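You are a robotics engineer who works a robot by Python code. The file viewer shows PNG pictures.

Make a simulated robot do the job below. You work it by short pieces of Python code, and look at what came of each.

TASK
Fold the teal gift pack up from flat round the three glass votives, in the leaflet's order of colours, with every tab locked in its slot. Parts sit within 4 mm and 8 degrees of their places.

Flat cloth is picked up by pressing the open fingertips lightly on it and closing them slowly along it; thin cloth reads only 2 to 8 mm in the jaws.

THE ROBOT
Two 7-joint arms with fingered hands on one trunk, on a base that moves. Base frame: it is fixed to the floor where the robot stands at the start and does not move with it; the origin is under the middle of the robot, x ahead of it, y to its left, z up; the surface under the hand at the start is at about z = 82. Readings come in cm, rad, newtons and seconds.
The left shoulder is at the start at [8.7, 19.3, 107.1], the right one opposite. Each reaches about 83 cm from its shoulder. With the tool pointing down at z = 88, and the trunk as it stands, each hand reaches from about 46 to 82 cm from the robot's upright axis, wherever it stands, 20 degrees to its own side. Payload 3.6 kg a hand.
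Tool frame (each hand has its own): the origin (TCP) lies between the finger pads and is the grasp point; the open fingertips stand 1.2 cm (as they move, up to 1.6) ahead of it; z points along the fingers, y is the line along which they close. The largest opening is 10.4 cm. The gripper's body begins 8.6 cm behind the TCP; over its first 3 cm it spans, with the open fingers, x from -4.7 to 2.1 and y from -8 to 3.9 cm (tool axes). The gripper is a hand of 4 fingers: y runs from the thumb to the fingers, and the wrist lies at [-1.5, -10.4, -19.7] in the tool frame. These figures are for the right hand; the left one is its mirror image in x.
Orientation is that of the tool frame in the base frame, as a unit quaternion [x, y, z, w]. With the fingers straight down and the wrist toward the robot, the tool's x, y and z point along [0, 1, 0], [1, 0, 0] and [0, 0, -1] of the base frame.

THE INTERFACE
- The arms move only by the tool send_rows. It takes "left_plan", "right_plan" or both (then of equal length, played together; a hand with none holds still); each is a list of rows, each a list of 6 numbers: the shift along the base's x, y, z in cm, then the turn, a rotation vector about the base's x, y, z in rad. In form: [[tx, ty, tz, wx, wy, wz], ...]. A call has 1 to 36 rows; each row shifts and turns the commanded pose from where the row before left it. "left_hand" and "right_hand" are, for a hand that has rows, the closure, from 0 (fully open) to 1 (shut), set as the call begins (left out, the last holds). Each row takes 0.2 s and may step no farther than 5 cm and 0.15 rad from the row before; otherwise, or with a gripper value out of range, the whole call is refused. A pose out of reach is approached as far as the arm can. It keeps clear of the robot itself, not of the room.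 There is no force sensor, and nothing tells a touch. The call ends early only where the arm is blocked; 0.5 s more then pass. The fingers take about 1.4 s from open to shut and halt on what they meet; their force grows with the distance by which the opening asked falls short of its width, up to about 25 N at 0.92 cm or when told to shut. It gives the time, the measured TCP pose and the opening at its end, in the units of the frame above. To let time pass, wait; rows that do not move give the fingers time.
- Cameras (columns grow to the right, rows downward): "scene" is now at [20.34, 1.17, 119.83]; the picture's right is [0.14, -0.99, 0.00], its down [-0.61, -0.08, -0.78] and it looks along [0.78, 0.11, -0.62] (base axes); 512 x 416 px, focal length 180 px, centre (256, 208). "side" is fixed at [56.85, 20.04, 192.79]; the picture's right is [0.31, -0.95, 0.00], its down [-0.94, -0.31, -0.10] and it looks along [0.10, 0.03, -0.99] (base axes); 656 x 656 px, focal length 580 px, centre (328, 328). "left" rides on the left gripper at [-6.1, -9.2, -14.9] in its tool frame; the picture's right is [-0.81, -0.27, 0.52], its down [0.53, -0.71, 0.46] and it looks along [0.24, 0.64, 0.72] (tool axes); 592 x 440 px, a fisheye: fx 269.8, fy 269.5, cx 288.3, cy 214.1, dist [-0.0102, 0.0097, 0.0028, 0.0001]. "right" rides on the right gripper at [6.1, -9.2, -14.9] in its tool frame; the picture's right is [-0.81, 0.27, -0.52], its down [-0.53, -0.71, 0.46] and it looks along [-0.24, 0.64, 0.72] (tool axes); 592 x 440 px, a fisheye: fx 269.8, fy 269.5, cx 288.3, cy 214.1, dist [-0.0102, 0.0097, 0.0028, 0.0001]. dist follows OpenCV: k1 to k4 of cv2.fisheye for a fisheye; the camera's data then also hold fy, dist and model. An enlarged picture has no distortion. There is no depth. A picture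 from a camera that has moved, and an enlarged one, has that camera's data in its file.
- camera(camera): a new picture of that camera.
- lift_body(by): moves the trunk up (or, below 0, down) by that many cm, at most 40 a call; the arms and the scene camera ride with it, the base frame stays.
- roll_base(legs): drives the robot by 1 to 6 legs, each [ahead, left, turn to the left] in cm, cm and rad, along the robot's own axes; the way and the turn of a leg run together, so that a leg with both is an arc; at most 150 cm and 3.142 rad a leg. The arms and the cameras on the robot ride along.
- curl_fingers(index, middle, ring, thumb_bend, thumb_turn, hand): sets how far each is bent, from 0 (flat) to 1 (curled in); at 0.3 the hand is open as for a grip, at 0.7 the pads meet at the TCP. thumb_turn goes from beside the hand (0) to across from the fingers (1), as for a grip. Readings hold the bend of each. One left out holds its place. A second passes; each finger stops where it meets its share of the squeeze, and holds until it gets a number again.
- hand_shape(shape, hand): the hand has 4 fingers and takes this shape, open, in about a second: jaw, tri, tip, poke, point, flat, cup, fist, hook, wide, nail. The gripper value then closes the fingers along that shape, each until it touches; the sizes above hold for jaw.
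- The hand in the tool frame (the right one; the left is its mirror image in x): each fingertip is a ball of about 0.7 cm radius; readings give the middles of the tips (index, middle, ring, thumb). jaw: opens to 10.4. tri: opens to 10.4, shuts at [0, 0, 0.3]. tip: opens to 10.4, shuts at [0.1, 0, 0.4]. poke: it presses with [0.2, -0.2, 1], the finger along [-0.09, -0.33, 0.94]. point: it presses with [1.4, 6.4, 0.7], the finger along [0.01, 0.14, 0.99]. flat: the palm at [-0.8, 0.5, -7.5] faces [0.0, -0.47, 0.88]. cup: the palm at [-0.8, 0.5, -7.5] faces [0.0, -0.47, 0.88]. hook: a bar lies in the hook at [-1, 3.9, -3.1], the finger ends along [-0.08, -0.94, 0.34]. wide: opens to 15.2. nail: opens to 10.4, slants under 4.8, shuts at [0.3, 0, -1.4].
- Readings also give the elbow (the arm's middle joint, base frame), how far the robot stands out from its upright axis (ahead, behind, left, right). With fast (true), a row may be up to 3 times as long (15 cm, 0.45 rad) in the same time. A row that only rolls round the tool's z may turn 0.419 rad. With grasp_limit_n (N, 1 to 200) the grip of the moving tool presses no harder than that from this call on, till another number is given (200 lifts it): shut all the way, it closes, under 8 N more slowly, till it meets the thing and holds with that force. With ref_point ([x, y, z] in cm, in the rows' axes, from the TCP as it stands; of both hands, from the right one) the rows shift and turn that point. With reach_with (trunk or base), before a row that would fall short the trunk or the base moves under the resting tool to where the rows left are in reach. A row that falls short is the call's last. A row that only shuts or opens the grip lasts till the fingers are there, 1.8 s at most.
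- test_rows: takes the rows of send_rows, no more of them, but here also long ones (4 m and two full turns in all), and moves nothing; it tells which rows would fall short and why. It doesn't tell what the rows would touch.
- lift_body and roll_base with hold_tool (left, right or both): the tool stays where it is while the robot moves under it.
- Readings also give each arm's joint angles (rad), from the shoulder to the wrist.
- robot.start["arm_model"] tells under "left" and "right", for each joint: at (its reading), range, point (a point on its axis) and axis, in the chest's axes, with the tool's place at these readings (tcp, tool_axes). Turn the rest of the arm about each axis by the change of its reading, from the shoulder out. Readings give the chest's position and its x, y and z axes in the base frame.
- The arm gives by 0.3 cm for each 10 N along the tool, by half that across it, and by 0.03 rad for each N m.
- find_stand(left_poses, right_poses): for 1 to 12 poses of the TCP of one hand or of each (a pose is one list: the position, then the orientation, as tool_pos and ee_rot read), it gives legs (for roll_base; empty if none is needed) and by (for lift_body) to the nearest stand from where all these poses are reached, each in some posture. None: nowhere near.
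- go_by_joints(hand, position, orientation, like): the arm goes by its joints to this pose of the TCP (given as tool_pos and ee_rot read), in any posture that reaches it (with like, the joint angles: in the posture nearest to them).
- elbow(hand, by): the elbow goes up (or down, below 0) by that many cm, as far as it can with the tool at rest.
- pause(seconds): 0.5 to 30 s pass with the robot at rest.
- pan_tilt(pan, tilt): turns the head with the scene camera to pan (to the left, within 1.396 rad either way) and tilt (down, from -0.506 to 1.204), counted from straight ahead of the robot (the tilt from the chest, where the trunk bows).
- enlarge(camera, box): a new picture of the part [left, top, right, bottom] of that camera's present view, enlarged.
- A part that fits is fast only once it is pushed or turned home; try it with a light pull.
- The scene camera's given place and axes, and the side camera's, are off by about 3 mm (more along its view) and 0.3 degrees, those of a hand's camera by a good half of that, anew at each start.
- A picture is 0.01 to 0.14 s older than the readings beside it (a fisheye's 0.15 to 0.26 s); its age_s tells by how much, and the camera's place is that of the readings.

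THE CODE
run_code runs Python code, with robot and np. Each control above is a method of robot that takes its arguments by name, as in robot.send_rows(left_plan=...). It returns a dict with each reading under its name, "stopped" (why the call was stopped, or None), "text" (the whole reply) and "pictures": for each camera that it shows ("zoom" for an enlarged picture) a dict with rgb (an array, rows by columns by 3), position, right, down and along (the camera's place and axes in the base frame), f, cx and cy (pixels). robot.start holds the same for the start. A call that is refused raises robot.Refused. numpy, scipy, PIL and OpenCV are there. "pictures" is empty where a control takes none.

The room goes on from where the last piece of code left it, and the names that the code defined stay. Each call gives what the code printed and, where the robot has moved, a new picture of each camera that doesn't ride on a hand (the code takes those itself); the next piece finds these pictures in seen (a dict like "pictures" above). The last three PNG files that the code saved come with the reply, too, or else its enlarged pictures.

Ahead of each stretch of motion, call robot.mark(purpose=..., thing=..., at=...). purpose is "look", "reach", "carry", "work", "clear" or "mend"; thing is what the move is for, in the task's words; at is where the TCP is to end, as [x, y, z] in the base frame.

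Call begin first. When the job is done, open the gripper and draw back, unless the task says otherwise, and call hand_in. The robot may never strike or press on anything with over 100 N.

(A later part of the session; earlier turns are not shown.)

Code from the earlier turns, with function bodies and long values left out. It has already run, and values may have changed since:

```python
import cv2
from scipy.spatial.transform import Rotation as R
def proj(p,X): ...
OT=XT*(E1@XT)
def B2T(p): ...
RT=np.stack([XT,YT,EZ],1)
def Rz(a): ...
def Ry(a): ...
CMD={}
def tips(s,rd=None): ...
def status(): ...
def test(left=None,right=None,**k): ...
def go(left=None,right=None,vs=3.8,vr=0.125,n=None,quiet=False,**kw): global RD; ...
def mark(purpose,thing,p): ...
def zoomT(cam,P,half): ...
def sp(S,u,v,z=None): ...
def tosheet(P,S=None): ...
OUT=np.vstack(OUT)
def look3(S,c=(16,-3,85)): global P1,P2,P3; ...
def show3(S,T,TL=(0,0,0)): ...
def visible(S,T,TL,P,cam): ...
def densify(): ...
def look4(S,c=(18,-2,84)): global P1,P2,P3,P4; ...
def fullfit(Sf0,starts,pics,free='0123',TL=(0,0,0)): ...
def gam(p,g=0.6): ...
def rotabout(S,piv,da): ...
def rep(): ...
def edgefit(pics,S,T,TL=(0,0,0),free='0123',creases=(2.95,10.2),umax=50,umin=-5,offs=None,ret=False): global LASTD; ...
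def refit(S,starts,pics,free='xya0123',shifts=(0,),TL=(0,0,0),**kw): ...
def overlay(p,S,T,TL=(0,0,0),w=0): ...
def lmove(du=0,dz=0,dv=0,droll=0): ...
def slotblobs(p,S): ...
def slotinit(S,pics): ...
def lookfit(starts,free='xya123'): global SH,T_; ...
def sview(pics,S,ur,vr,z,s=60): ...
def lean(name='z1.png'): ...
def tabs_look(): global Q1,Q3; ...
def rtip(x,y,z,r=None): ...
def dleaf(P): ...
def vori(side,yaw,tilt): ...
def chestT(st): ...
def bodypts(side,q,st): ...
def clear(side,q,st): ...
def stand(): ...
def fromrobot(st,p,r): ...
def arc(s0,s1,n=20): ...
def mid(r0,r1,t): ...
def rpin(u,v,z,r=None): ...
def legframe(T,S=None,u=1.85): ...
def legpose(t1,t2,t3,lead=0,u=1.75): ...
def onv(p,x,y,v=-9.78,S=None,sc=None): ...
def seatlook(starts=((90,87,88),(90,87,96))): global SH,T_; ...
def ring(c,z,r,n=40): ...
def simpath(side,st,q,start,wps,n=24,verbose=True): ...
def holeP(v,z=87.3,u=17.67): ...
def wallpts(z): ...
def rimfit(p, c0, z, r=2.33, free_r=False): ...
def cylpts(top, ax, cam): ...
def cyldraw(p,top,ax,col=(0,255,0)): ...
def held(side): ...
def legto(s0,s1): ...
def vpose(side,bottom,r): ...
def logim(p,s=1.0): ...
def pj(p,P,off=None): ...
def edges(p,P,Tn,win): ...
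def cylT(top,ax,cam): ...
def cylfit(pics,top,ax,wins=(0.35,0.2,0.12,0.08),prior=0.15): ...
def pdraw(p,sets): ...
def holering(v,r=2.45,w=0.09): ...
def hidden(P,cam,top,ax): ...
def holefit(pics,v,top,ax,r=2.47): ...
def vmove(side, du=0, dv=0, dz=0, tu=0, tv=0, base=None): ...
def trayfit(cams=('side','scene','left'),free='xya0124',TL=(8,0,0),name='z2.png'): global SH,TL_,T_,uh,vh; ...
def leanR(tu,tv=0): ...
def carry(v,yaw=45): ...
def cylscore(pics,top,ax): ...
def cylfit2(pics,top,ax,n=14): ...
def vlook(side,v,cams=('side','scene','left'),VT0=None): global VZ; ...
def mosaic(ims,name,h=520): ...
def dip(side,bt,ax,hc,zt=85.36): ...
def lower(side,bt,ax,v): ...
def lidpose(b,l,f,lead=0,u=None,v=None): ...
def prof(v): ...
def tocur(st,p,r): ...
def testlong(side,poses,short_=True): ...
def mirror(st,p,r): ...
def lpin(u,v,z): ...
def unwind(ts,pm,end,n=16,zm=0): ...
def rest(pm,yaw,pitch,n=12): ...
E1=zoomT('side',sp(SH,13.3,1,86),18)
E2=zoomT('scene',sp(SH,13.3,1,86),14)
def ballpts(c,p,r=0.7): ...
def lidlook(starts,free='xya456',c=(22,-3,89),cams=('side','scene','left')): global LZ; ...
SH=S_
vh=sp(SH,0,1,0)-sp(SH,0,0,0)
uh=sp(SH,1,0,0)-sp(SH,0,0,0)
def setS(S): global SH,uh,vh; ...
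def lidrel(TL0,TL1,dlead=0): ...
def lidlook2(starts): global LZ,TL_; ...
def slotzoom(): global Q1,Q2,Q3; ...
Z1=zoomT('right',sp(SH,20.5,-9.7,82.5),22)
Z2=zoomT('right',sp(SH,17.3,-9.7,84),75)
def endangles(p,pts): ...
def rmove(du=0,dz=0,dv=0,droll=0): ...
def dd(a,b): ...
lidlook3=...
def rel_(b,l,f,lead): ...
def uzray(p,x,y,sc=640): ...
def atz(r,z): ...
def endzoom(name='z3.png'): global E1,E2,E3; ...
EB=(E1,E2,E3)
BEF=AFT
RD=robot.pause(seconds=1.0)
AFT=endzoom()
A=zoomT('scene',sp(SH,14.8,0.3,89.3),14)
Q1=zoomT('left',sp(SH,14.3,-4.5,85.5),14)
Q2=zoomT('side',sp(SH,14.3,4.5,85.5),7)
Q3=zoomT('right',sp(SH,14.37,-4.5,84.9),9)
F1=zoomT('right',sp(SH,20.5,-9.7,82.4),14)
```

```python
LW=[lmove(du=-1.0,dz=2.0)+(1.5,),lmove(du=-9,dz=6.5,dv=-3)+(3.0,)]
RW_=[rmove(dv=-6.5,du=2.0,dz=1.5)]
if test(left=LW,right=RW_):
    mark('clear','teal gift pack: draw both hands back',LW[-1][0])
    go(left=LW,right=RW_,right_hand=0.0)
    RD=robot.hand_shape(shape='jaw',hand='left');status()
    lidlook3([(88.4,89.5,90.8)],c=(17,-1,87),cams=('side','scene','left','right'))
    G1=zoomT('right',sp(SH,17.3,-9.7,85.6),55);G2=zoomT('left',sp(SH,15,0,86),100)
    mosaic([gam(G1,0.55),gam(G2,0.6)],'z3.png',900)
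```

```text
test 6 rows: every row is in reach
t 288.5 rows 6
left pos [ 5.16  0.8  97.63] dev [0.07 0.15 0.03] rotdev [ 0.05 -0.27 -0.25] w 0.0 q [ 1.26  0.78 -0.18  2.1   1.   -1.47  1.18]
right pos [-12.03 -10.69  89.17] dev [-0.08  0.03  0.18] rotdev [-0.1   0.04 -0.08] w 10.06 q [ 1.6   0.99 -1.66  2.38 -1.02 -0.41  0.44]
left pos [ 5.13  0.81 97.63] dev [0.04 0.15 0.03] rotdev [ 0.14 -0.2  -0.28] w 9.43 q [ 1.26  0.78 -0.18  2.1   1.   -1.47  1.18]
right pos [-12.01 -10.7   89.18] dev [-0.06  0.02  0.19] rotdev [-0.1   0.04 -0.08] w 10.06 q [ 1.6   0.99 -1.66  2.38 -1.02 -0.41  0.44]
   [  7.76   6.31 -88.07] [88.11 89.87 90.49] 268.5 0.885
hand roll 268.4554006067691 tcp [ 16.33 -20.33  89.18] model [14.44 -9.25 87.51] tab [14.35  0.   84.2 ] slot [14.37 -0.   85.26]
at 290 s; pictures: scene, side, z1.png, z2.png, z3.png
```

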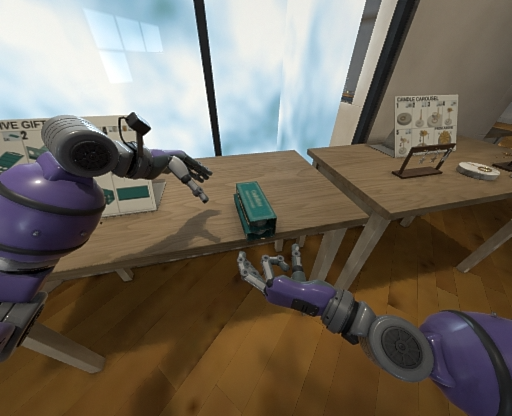

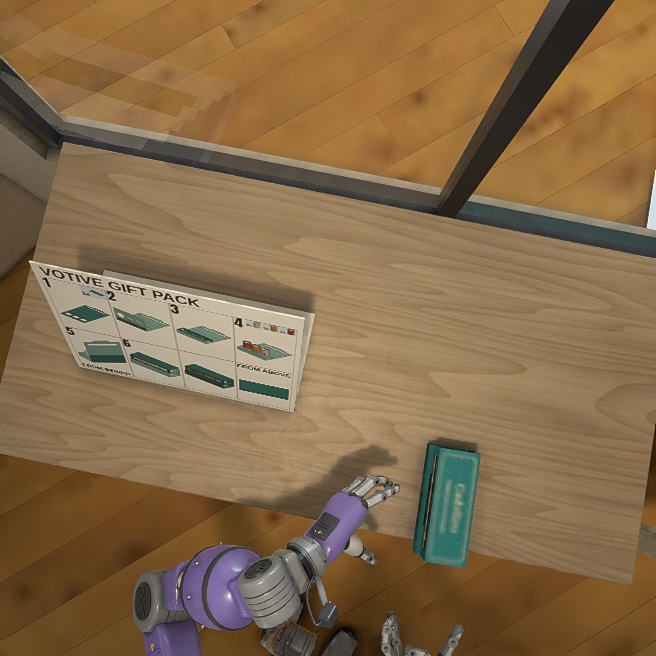

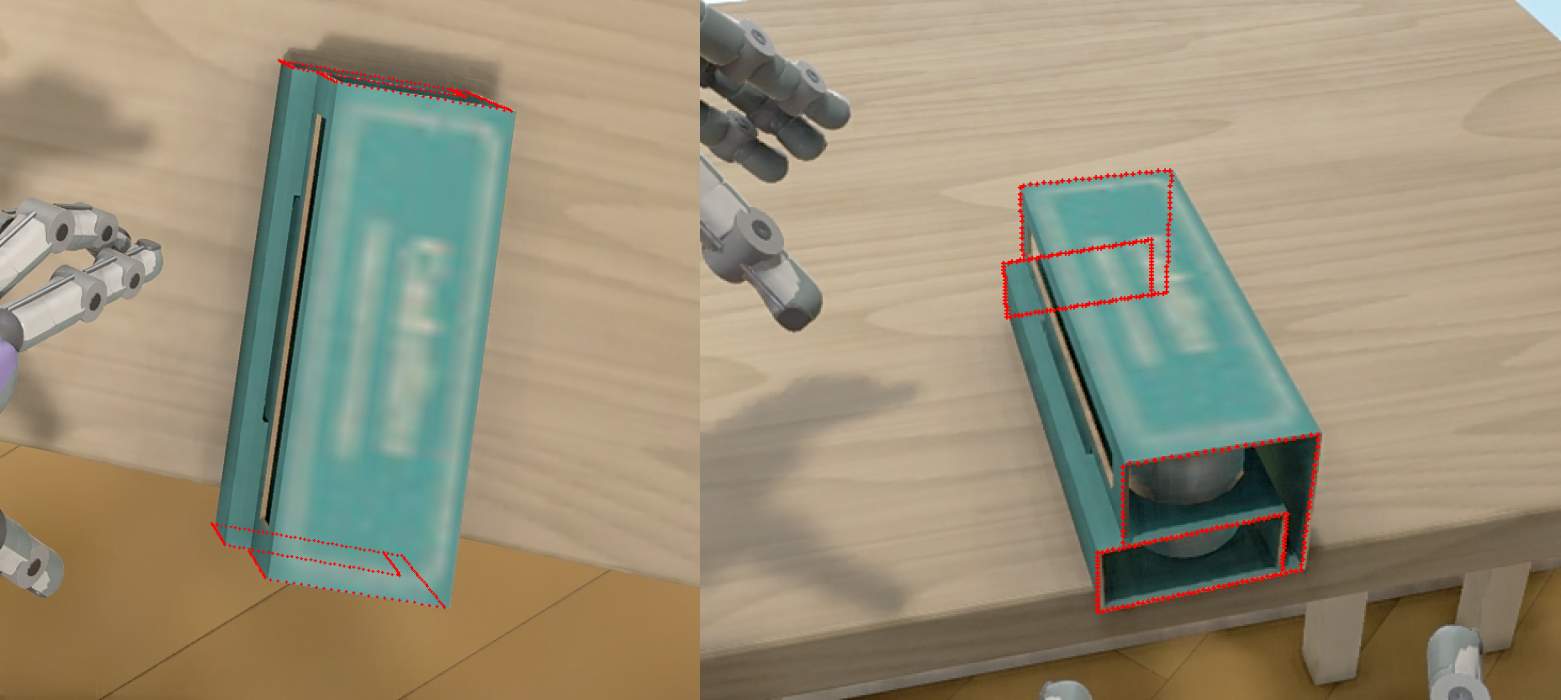

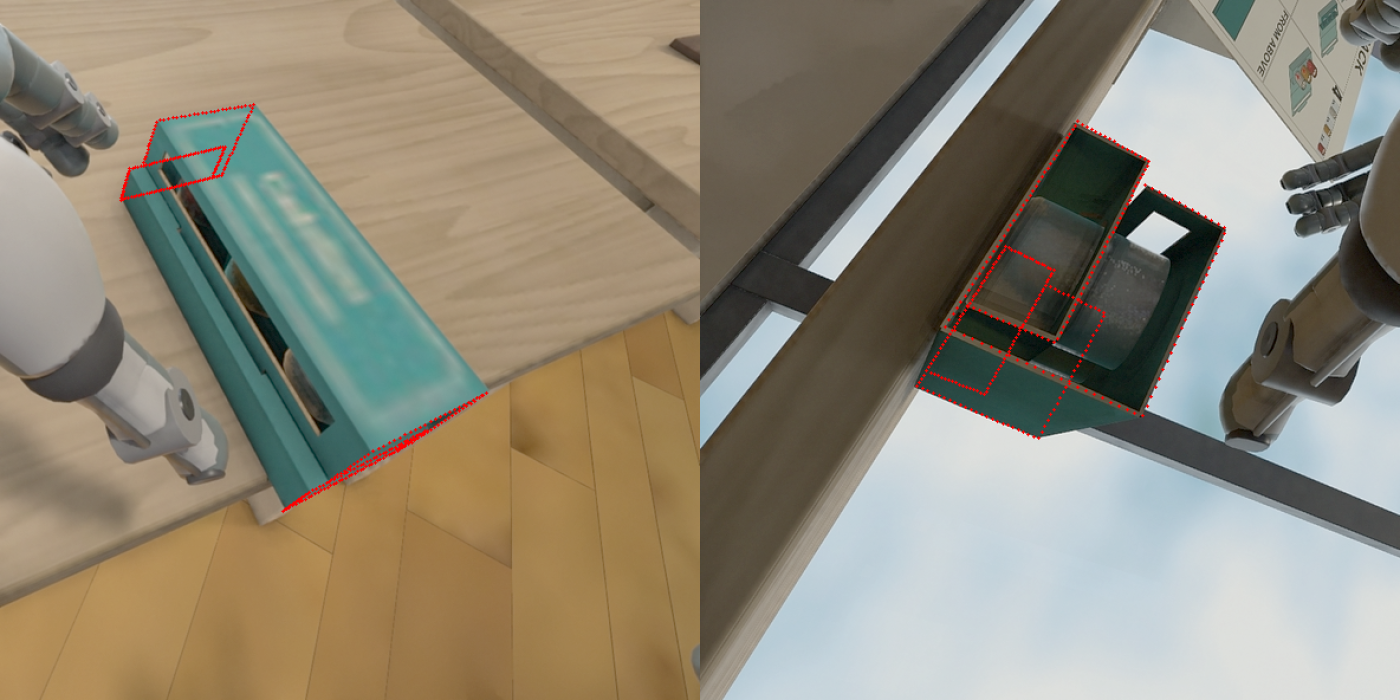

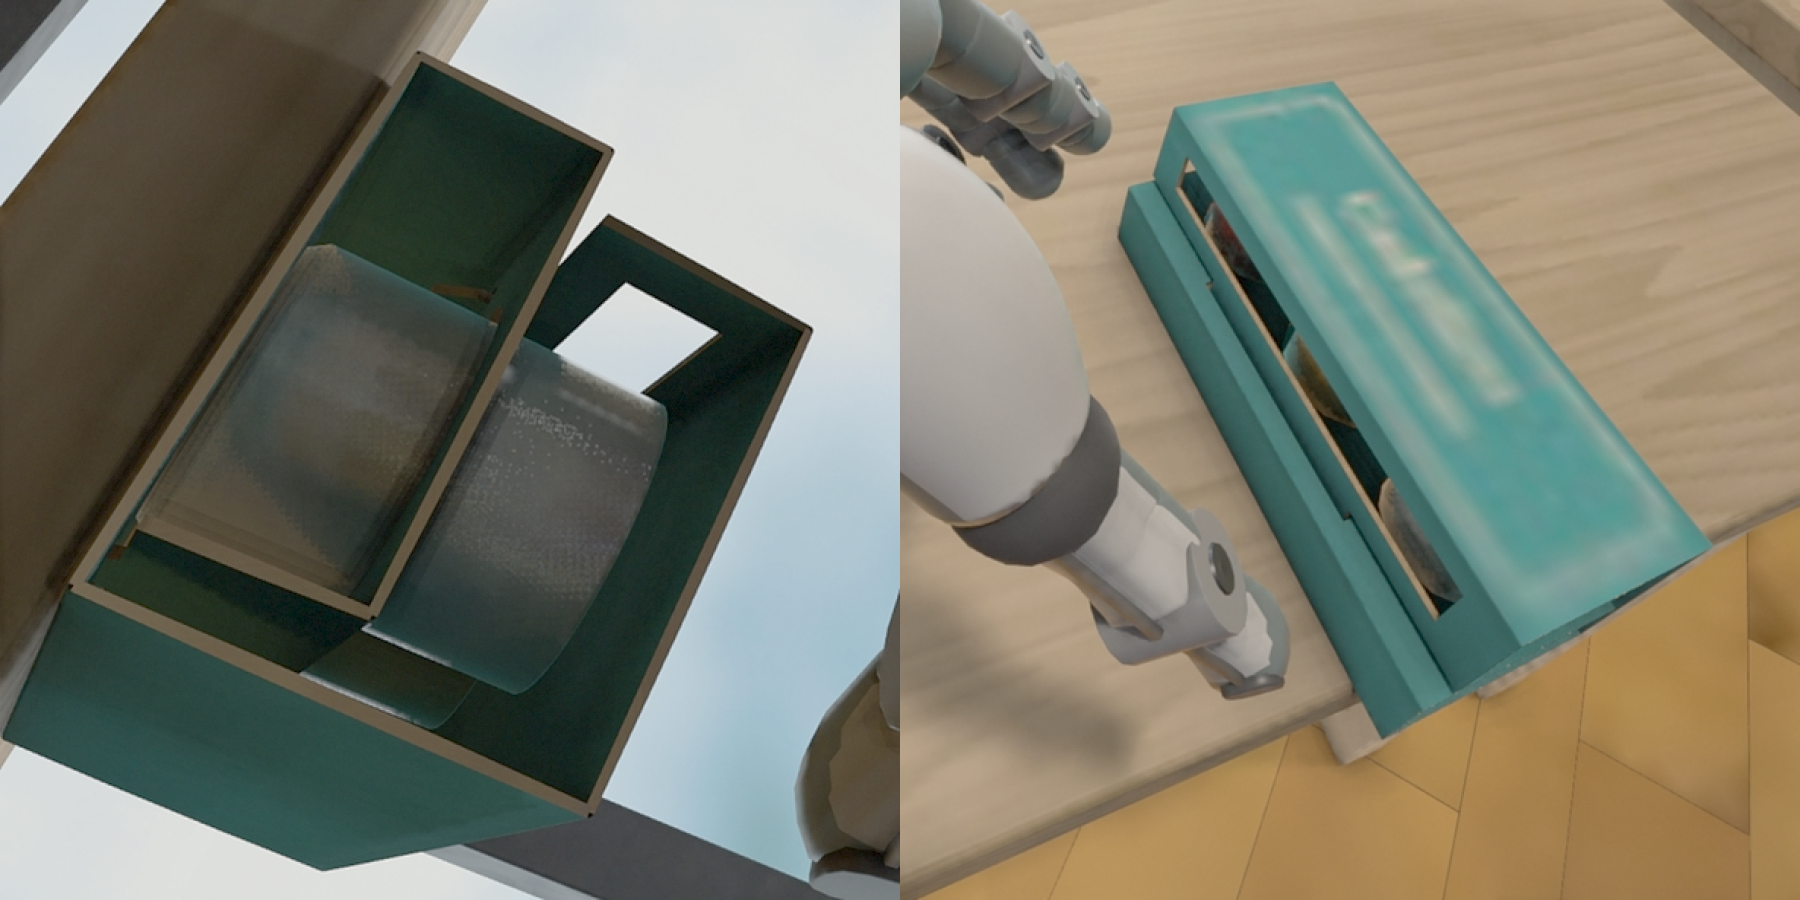

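```python
H0=zoomT('right',sp(SH,14.3,-9.7,85.5),10)
RD=robot.pause(seconds=4.0)
H1=zoomT('right',sp(SH,14.3,-9.7,85.5),10)
V={k:onv(G1,*xy,sc=900)[[0,2]] for k,xy in dict(front=(420,57),wtop=(608,152),dend=(372,613),foot=(143,523),back=(78,587),btop=(591,809),crease=(806,329),flow=(605,220)).items()}
def dirn(a,b): d=V[b]-V[a];return round(np.degrees(np.arctan2(d[1],d[0])),1),round(np.linalg.norm(d),2)
for a,b in [('front','back'),('front','wtop'),('wtop','dend'),('foot','dend'),('back','btop'),('crease','btop'),('flow','crease')]: print(a,b,dirn(a,b))
print({k:V[k].round(2) for k in V})
L1=robot.enlarge(camera='side',box=[225,305,310,410])['pictures']['zoom'];L2=robot.enlarge(camera='side',box=[120,335,245,400])['pictures']['zoom']
mosaic([gam(H0,0.5),gam(H1,0.5)],'z1.png',700);mosaic([L1['rgb'],L2['rgb']],'z2.png',700)
```

```text
front back (np.float64(0.1), np.float64(8.06))
front wtop (np.float64(90.9), np.float64(3.14))
wtop dend (np.float64(1.0), np.float64(7.13))
foot dend (np.float64(91.5), np.float64(3.01))
back btop (np.float64(89.1), np.float64(6.93))
crease btop (np.float64(-1.7), np.float64(7.13))
flow crease (np.float64(88.6), np.float64(3.58))
{'front': array([13.49, 81.93]), 'wtop': array([13.44, 85.07]), 'dend': array([20.57, 85.19]), 'foot': array([20.65, 82.18]), 'back': array([21.55, 81.95]), 'btop': array([21.66, 88.88]), 'crease': array([14.53, 89.09]), 'flow': array([14.44, 85.51])}
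at 294 s; pictures: scene, side, z1.png, z2.png
```

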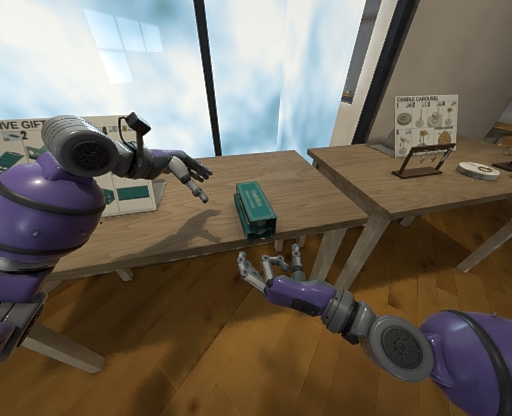

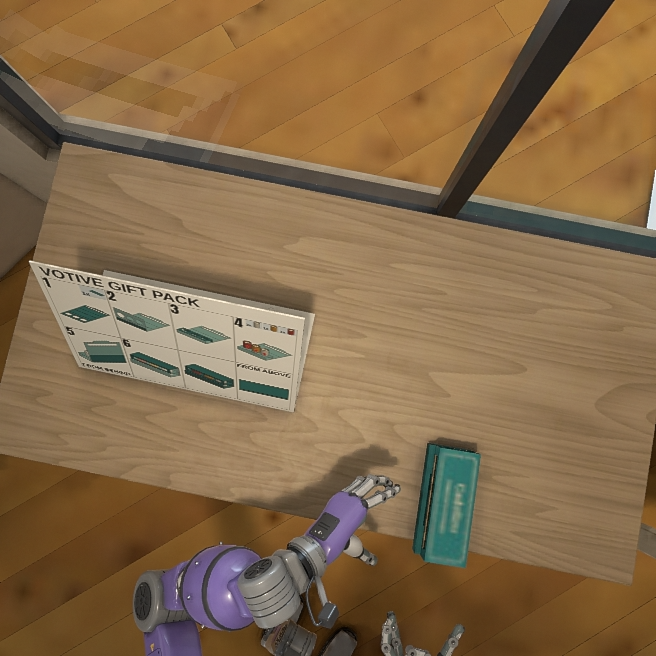

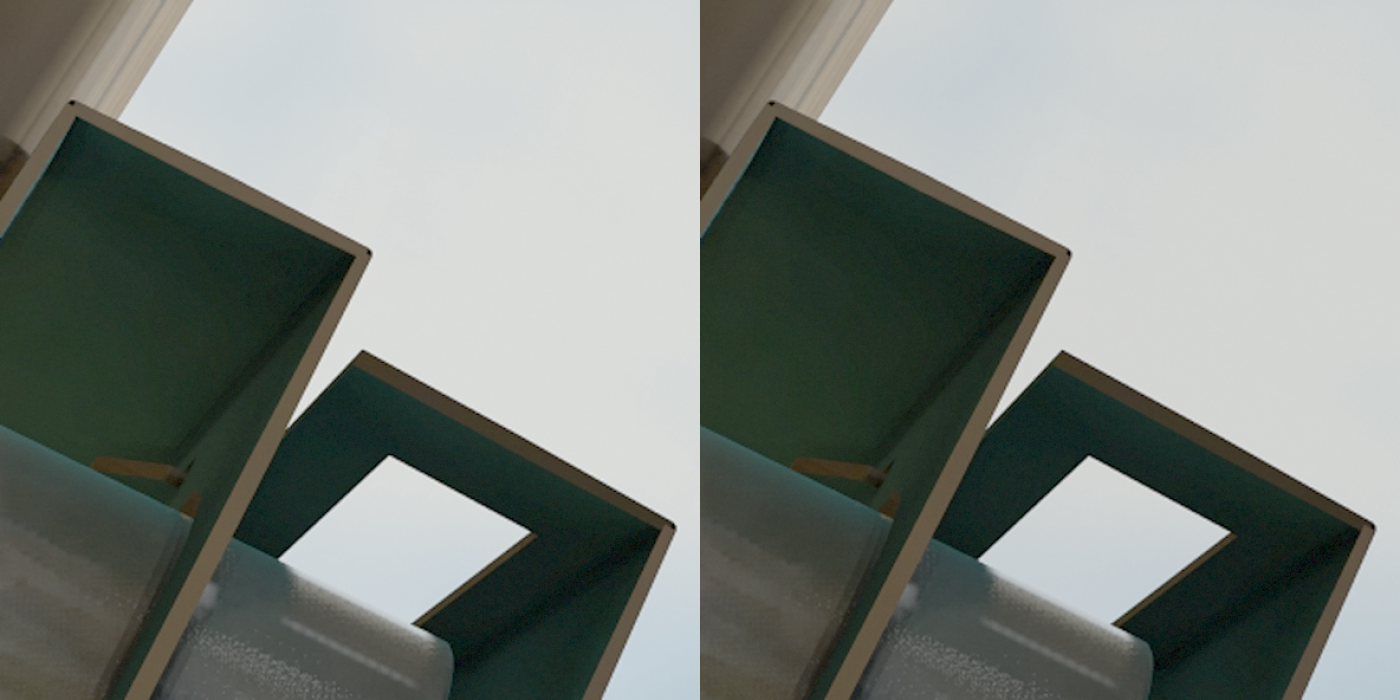

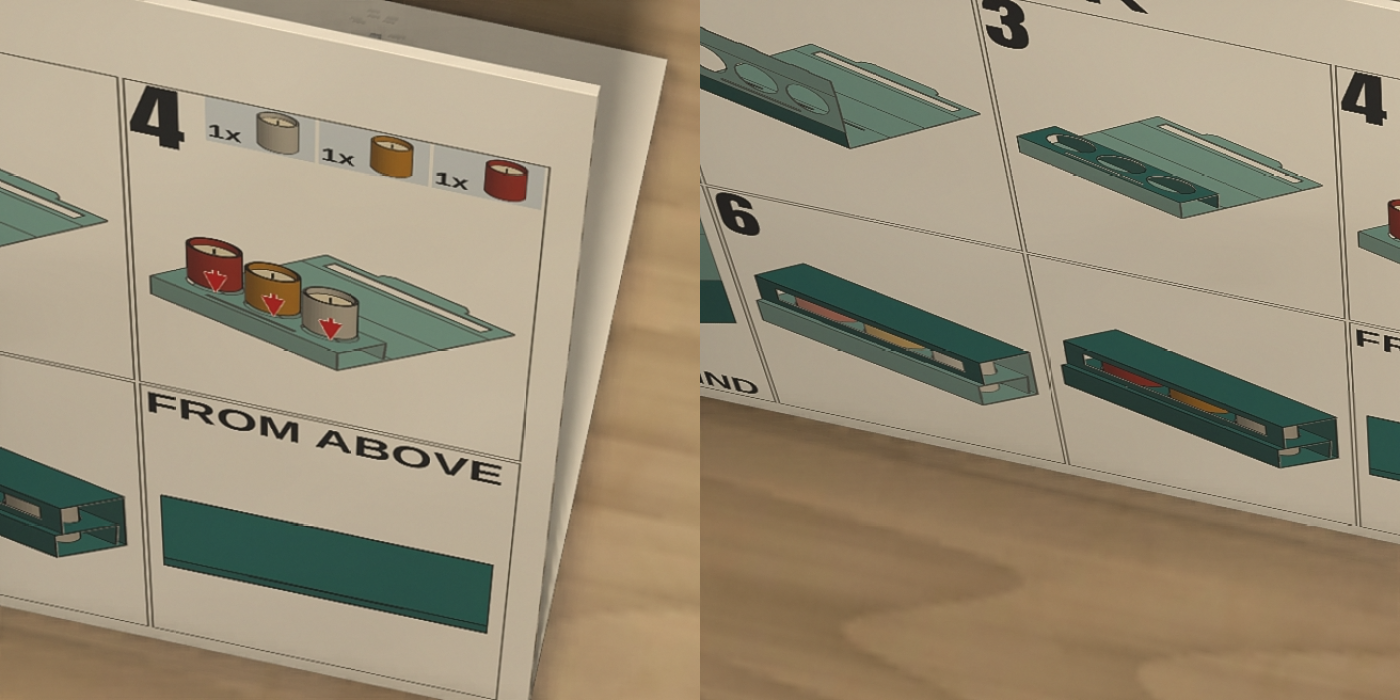

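```python
F2=zoomT('right',sp(SH,20.5,-9.0,82.4),9)
print(Z1['rgb'].shape,Z2['rgb'].shape,tosheet(B2T(Z1['position'])),tosheet(B2T(F2['position'])),tosheet(B2T(F1['position'])))
def endrect(p,box=(12.5,22.5,81.3,86.3),s=150,v=-9.78):
    uu,zz=np.meshgrid(np.arange(box[0],box[1],1/s),np.arange(box[3],box[2],-1/s))
    P=sp(SH,uu.ravel(),0*uu.ravel()+v);P[:,2]=zz.ravel()
    q=proj(p,OT+P@RT.T).reshape(uu.shape+(2,)).astype(np.float32)-0.5
    return cv2.remap(np.ascontiguousarray(gam(p,0.55)),q[...,0],q[...,1],cv2.INTER_CUBIC)
ims=[endrect(p,s=110) for p in (Z2,EB[2],E3,G1)]
from PIL import Image
Image.fromarray(np.vstack([np.hstack(ims[:2]),np.hstack(ims[2:])])).resize((1940,970)).save('z1.png')
mosaic([gam(Z1,0.5),gam(F1,0.5),gam(F2,0.5)],'z2.png',640)
print('tab outline',OUT[OUT[:,0]<0.1][:,0].min(),np.unique(np.round(OUT[OUT[:,0]<-0.15][:,1]))) 
```

```text
(592, 592, 3) (592, 592, 3) [[ 23.78 -24.36  83.64]] [[ 25.38 -35.09  82.52]] [[ 23.24 -28.59  80.86]]
tab outline -0.3 [-7. -6. -5. -1.  0.  1.  5.  6.  7.]
at 294 s; pictures: z1.png, z2.png
```

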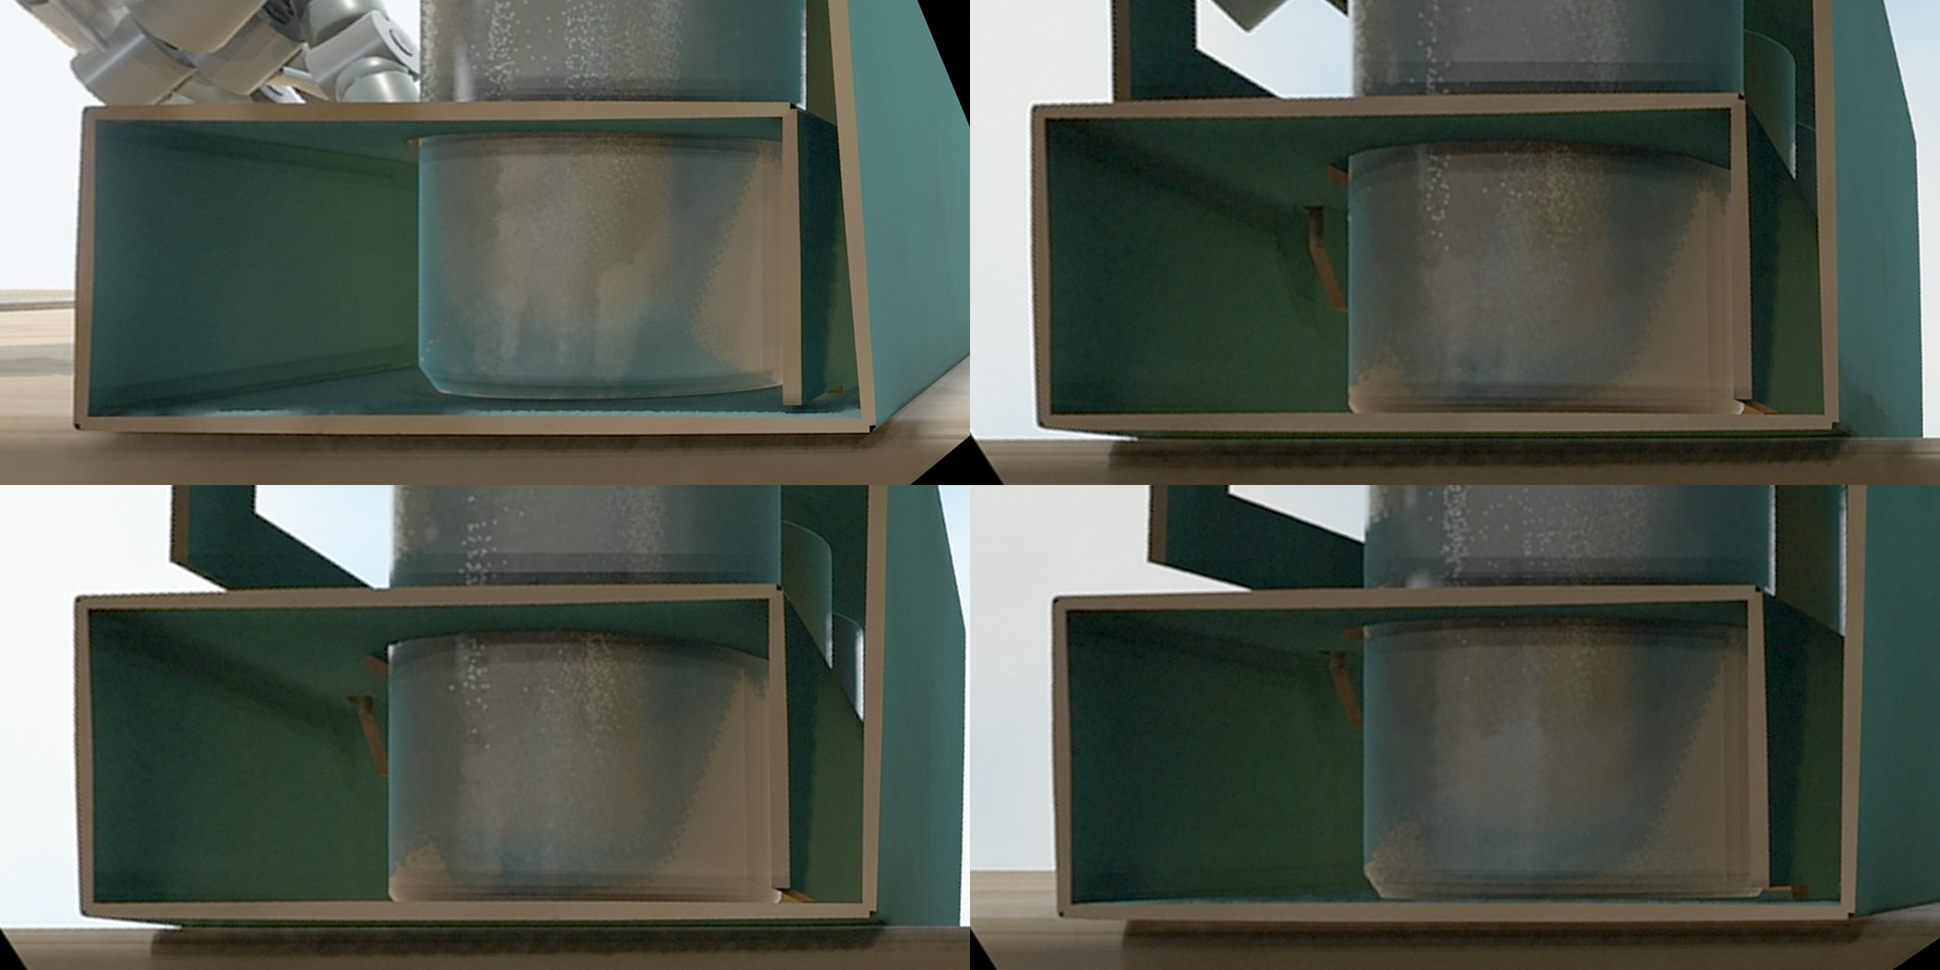

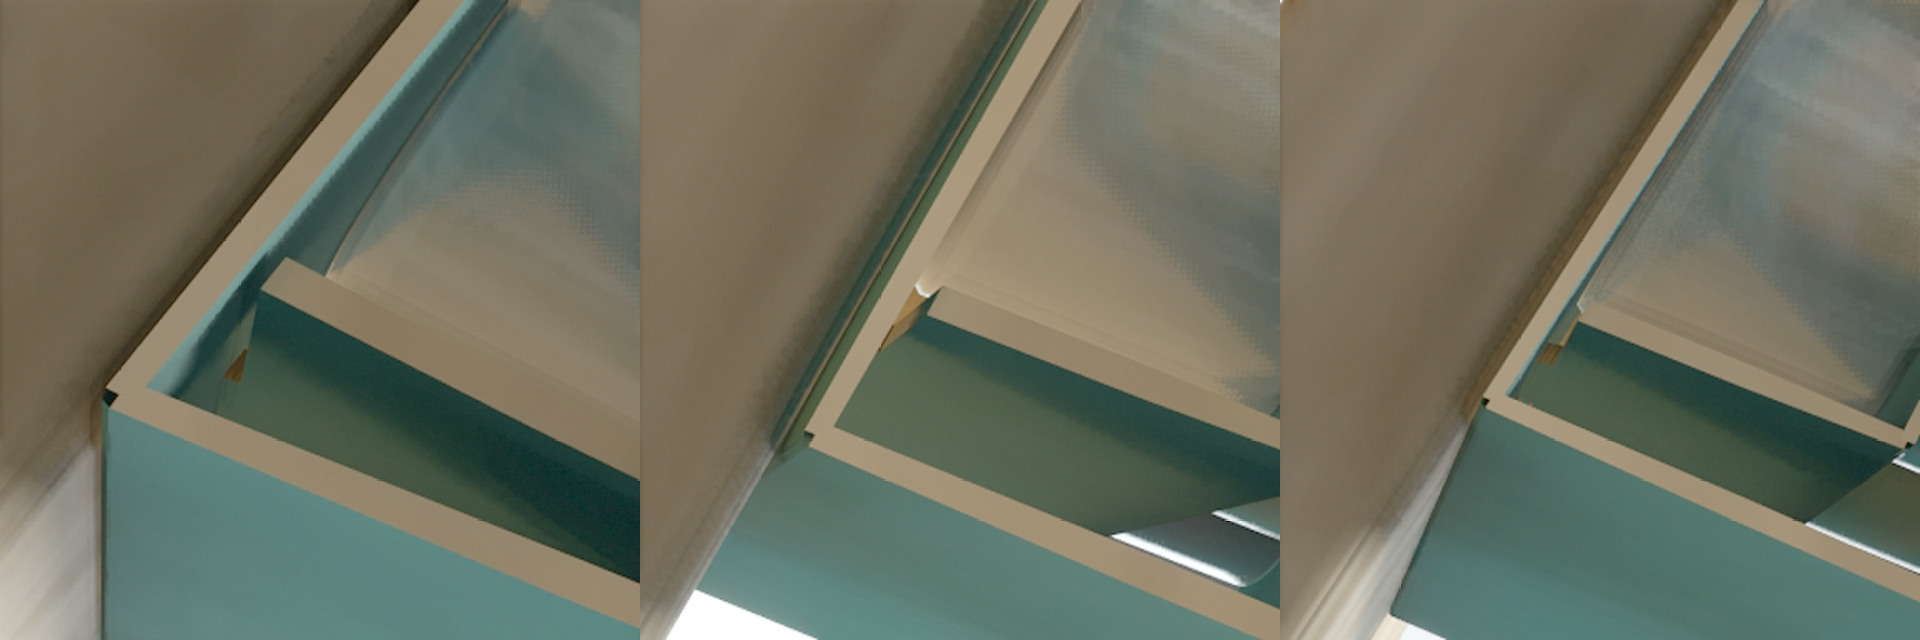

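```python
print(OUT[(OUT[:,0]<0.0)&(OUT[:,1]<-4)].round(2).tolist())
F3=zoomT('right',sp(SH,20.6,-8.6,82.3),5)
ims=[]
for p in (Z1,EB[1],F1,F3):
    im=endrect(p,box=(19.9,21.8,81.6,82.9),s=500);ims.append(im)
Image.fromarray(np.vstack([np.hstack(ims[:2]),np.hstack(ims[2:])])).save('z1.png')
print(ims[0].shape)
for nm in ['Q1','Q2','Q3','P1','P2','P3','P4','Pa','Pw','Z3','pr_']:
    if nm in globals(): print(nm,tosheet(B2T(globals()[nm]['position'])).round(1),globals()[nm]['rgb'].shape,round(globals()[nm]['f']))
```

```text
[[-0.07, -9.6], [-0.07, -9.6], [-0.07, -9.11], [-0.07, -8.62], [-0.07, -8.12], [-0.07, -7.63], [-0.07, -7.14], [-0.07, -6.65], [-0.07, -6.15], [-0.07, -5.66], [-0.07, -5.17], [-0.07, -4.68], [-0.07, -4.18], [-0.3, -7.05], [-0.3, -6.63], [-0.3, -6.21], [-0.3, -5.79], [-0.3, -5.37], [-0.3, -4.95]]
(651, 951, 3)
Q1 [[  8.1  -8.1 106.1]] (592, 592, 3) 2208
Q2 [[ -6.4  17.1 193.1]] (656, 656, 3) 9280
Q3 [[ 23.2 -28.6  80.9]] (592, 592, 3) 2208
P1 [[ -6.4  17.1 193.1]] (656, 656, 3) 2238
P2 [[ 11.  -25.1 120.5]] (416, 512, 3) 750
P3 [[ 33.3   1.7 113.2]] (592, 592, 3) 248
P4 [[  8.1  -9.8 103.2]] (592, 592, 3) 626
Pa [[ 18.8 -44.1 120.3]] (416, 512, 3) 1340
Pw [[ -6.4  17.1 193.1]] (656, 656, 3) 1902
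Z3 [[  5.9  -7.6 100.6]] (592, 592, 3) 1259
pr_ [[  6.8 -23.9  87.3]] (440, 592, 3) 270
at 294 s; pictures: z1.png
```

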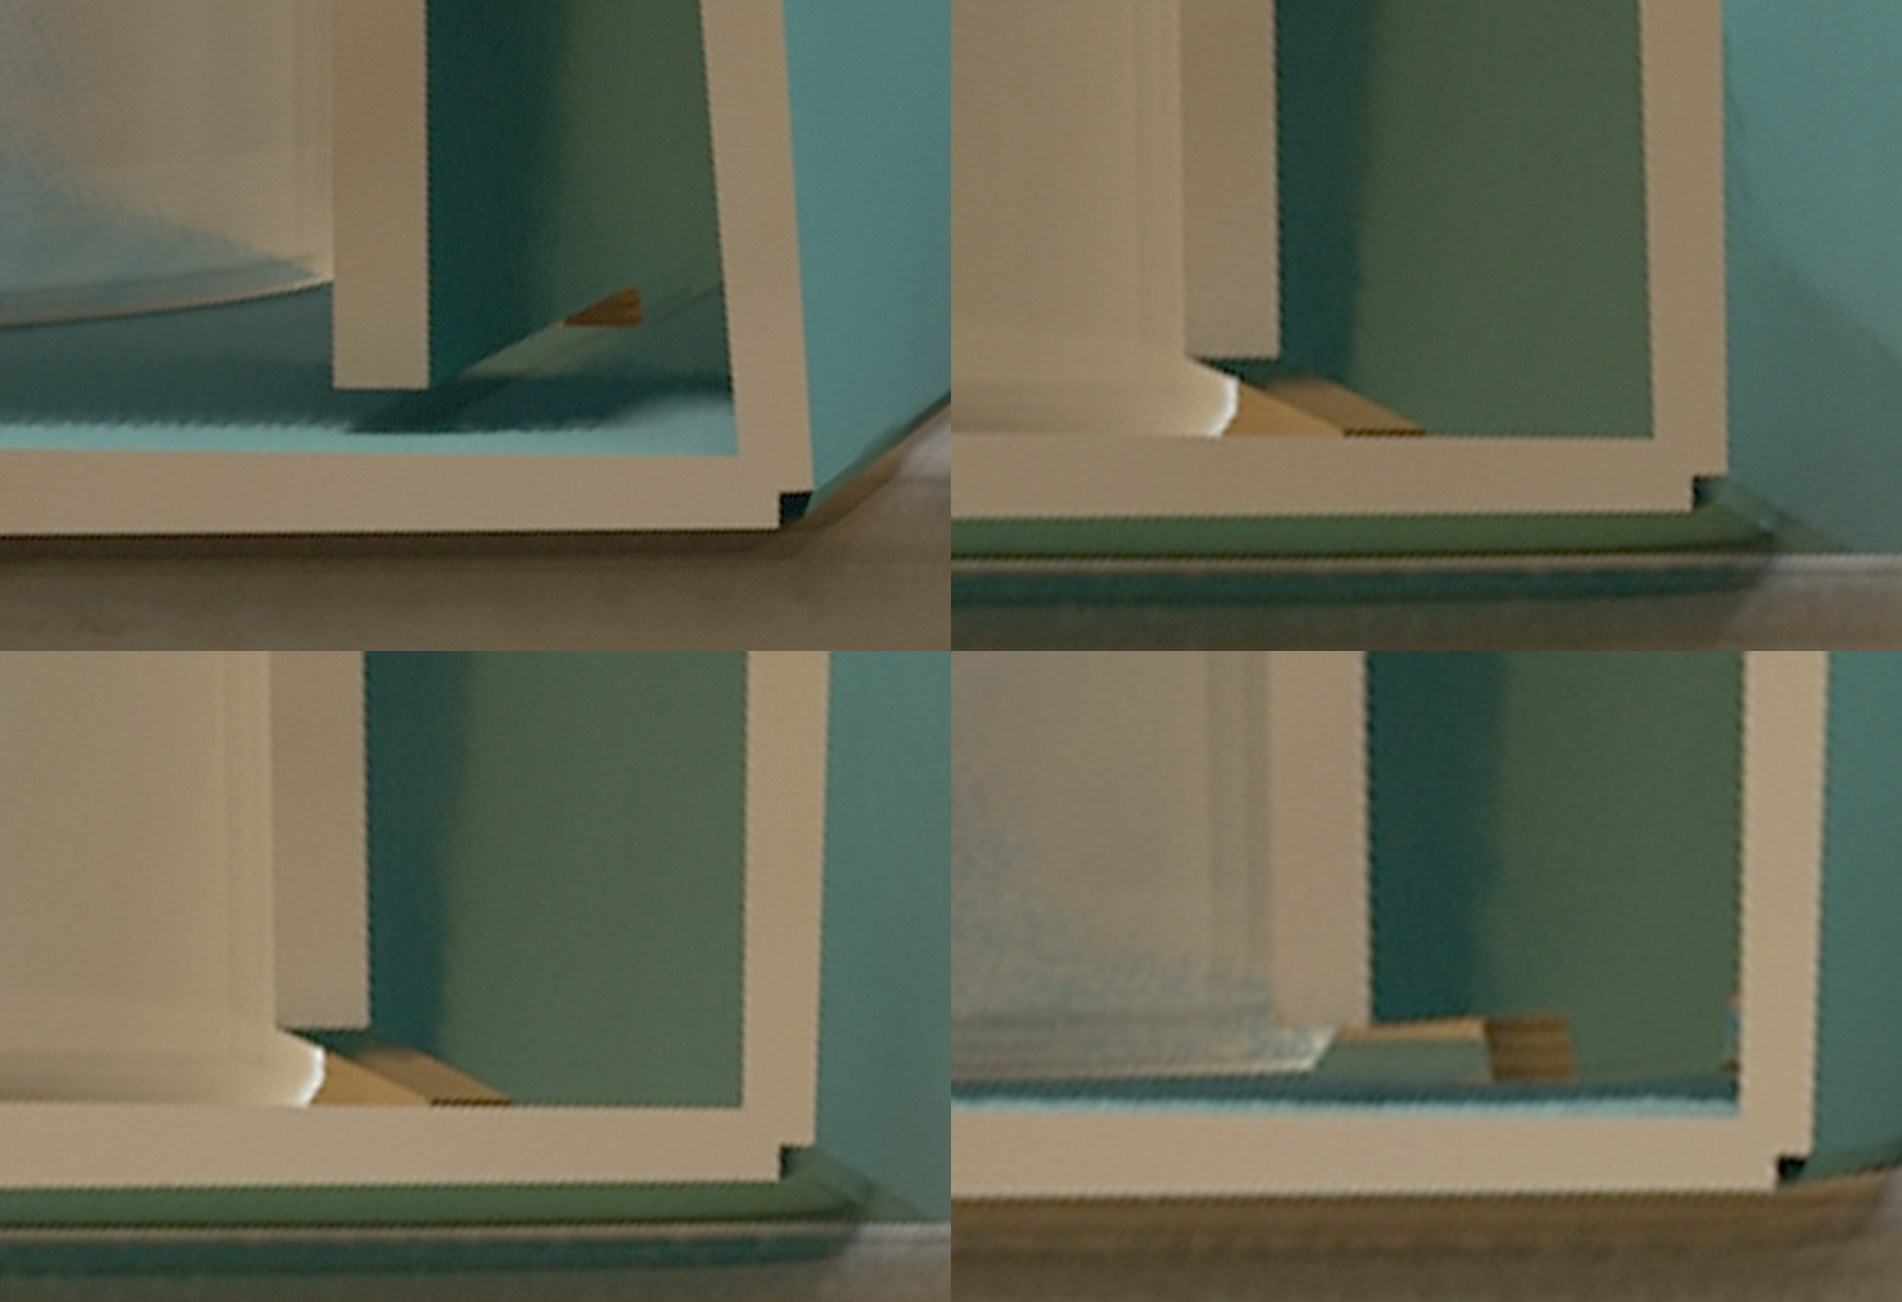

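```python
p0_,r0_=CMD['right']
rq=Rz(-12)@R.from_rotvec(-uh*np.radians(22)).as_matrix()@r0_
print('tool z',rq[:,2],'finger',rq@np.array([-0.09,-0.33,0.94]),'uh',uh,'vh',vh)
tr=np.array([0.15,0.1,0.38])
def rpk(u,v,z): return (sp(SH,u,v,z)-rq@tr,rq)
W=[rpk(19.6,-12.0,87.2)+(2.0,)]
ok=test(right=W+[rpk(20.05,-8.95,86.7),rpk(20.05,-8.95,85.7)])
print('camera',tosheet(rpk(20.05,-8.95,86.2)[0]+rq@np.array([6.1,-9.2,-14.9])))
if ok:
    mark('mend','leg tabs of the teal gift pack: press them home again through the open end',rpk(20.05,-8.95,86.0)[0])
    RD=robot.hand_shape(shape='poke',hand='right');print(RD['right_fingertips'])
    tr=np.array(RD['right_fingertips'][0])
    go(right=[rpk(19.6,-12.0,87.2)+(2.0,)])
    print(tosheet(tips('right')))
    A=zoomT('side',sp(SH,19,-11,87),45);B=zoomT('scene',sp(SH,19,-10.5,86),30)
    mosaic([gam(A),gam(B)],'z1.png',700)
    K1=zoomT('right',sp(SH,20.6,-8.6,82.3),9);K2=zoomT('right',sp(SH,17.5,-9.7,85),80)
    mosaic([gam(K1,0.45),gam(K2,0.55)],'z2.png',850);print(tosheet(B2T(K1['position'])))
```

```text
tool z [ 0.91 -0.16 -0.37] finger [ 0.83 -0.48 -0.28] uh [ 0.03 -1.    0.  ] vh [1.   0.03 0.  ]
test 7 rows: every row is in reach
camera [[ 25.64 -26.95  86.14]]
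[[0.19, 0.24, 0.38], [-0.85, -0.34, -4.54], [-2.48, -0.67, -5.18], [1.19, -0.03, -3.73]]
t 296.8 rows 6
left pos [ 5.13  0.81 97.63] dev [0.04 0.15 0.03] rotdev [ 0.14 -0.2  -0.28] w 9.82 q [ 1.26  0.78 -0.18  2.1   1.   -1.47  1.18]
right pos [ -4.03 -13.73  87.49] dev [-0.14  0.15 -0.02] rotdev [ 0.14 -0.12  0.07] w 0.02 q [ 2.07  0.8  -1.87  2.22 -0.14 -0.56  0.27]
[[ 19.63 -12.34  87.02]
 [ 19.07 -16.48  90.07]
 [ 19.63 -16.72  91.88]
 [ 19.16 -16.47  88.4 ]]
[[ 25.2  -30.05  86.9 ]]
at 297 s; pictures: scene, side, z1.png, z2.png
```

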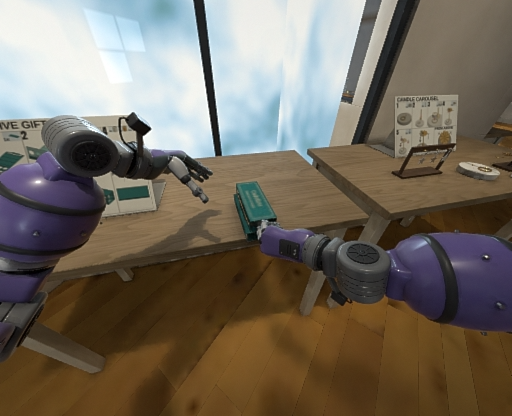

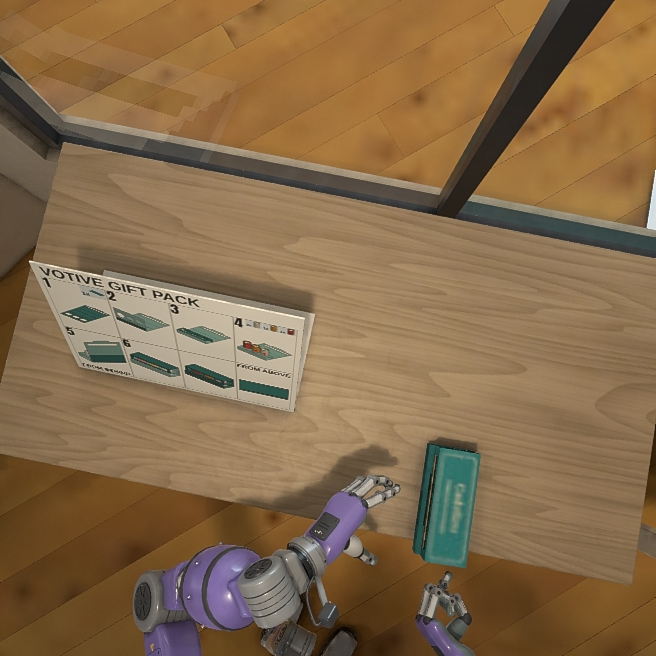

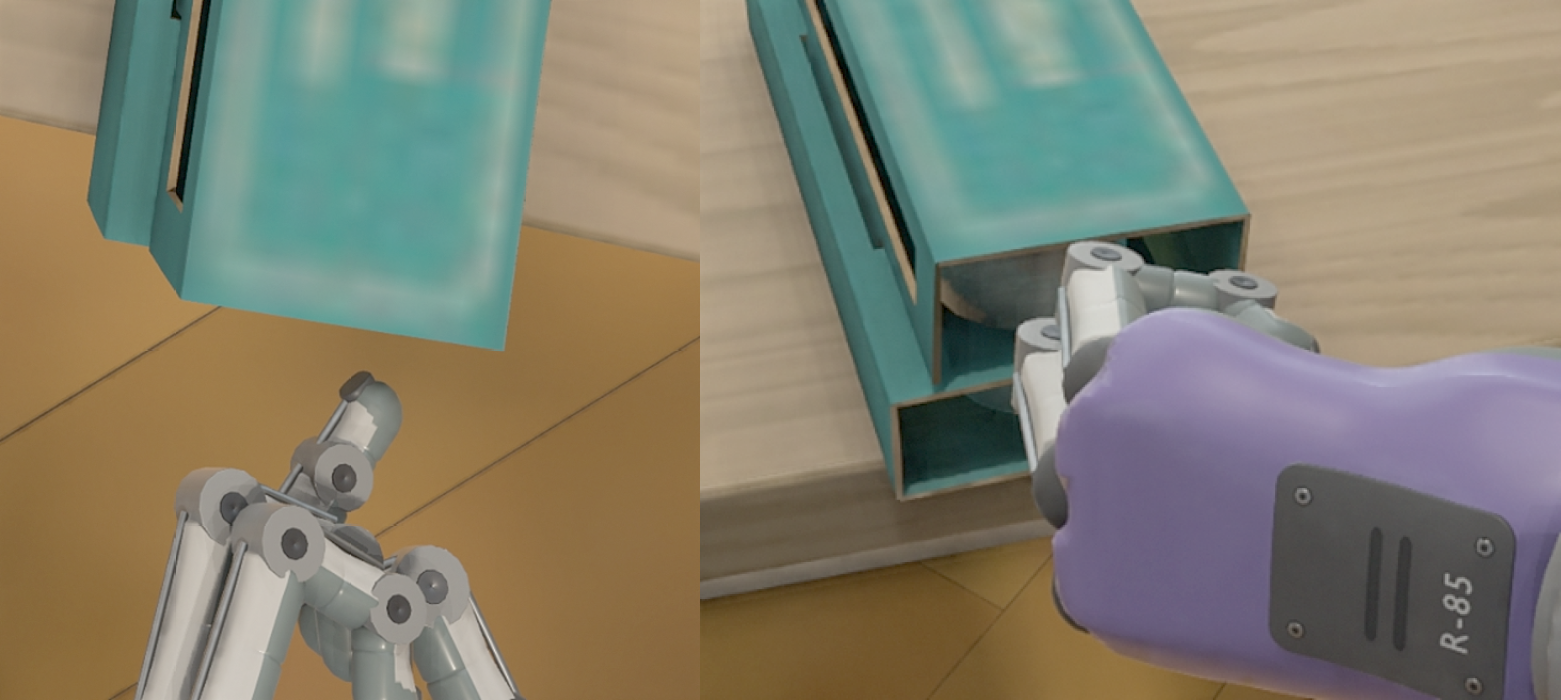

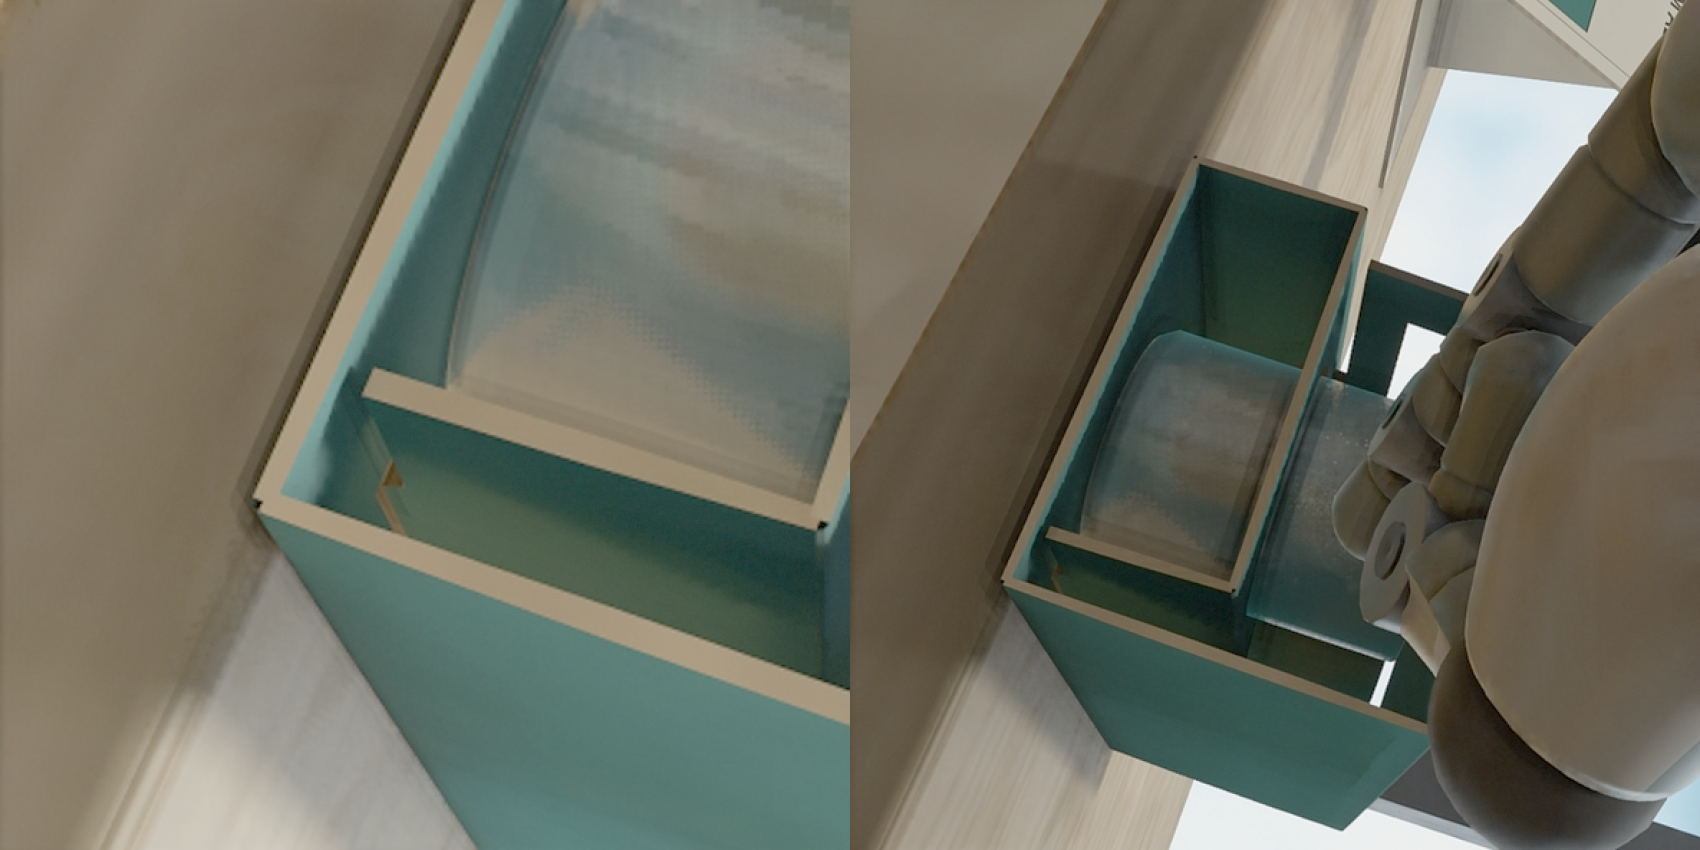

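```python
K3=zoomT('right',sp(SH,20.6,-7.5,82.2),4)
ims=[endrect(p,box=(20.0,21.9,81.7,83.3),s=450) for p in (K3,)]
im=ims[0].astype(float)/255;im=(np.clip(im*1.5,0,1)**0.8*255).astype(np.uint8)
im2=endrect(Z1,box=(20.0,21.9,81.5,83.1),s=450).astype(float)/255;im2=(np.clip(im2*1.5,0,1)**0.8*255).astype(np.uint8)
h=min(im.shape[0],im2.shape[0])
Image.fromarray(np.hstack([im[:h],im2[:h]])).save('z1.png');print(K3['f'],K3['rgb'].shape)
```

```text
2208.4 (592, 592, 3)
at 297 s; pictures: z1.png
```

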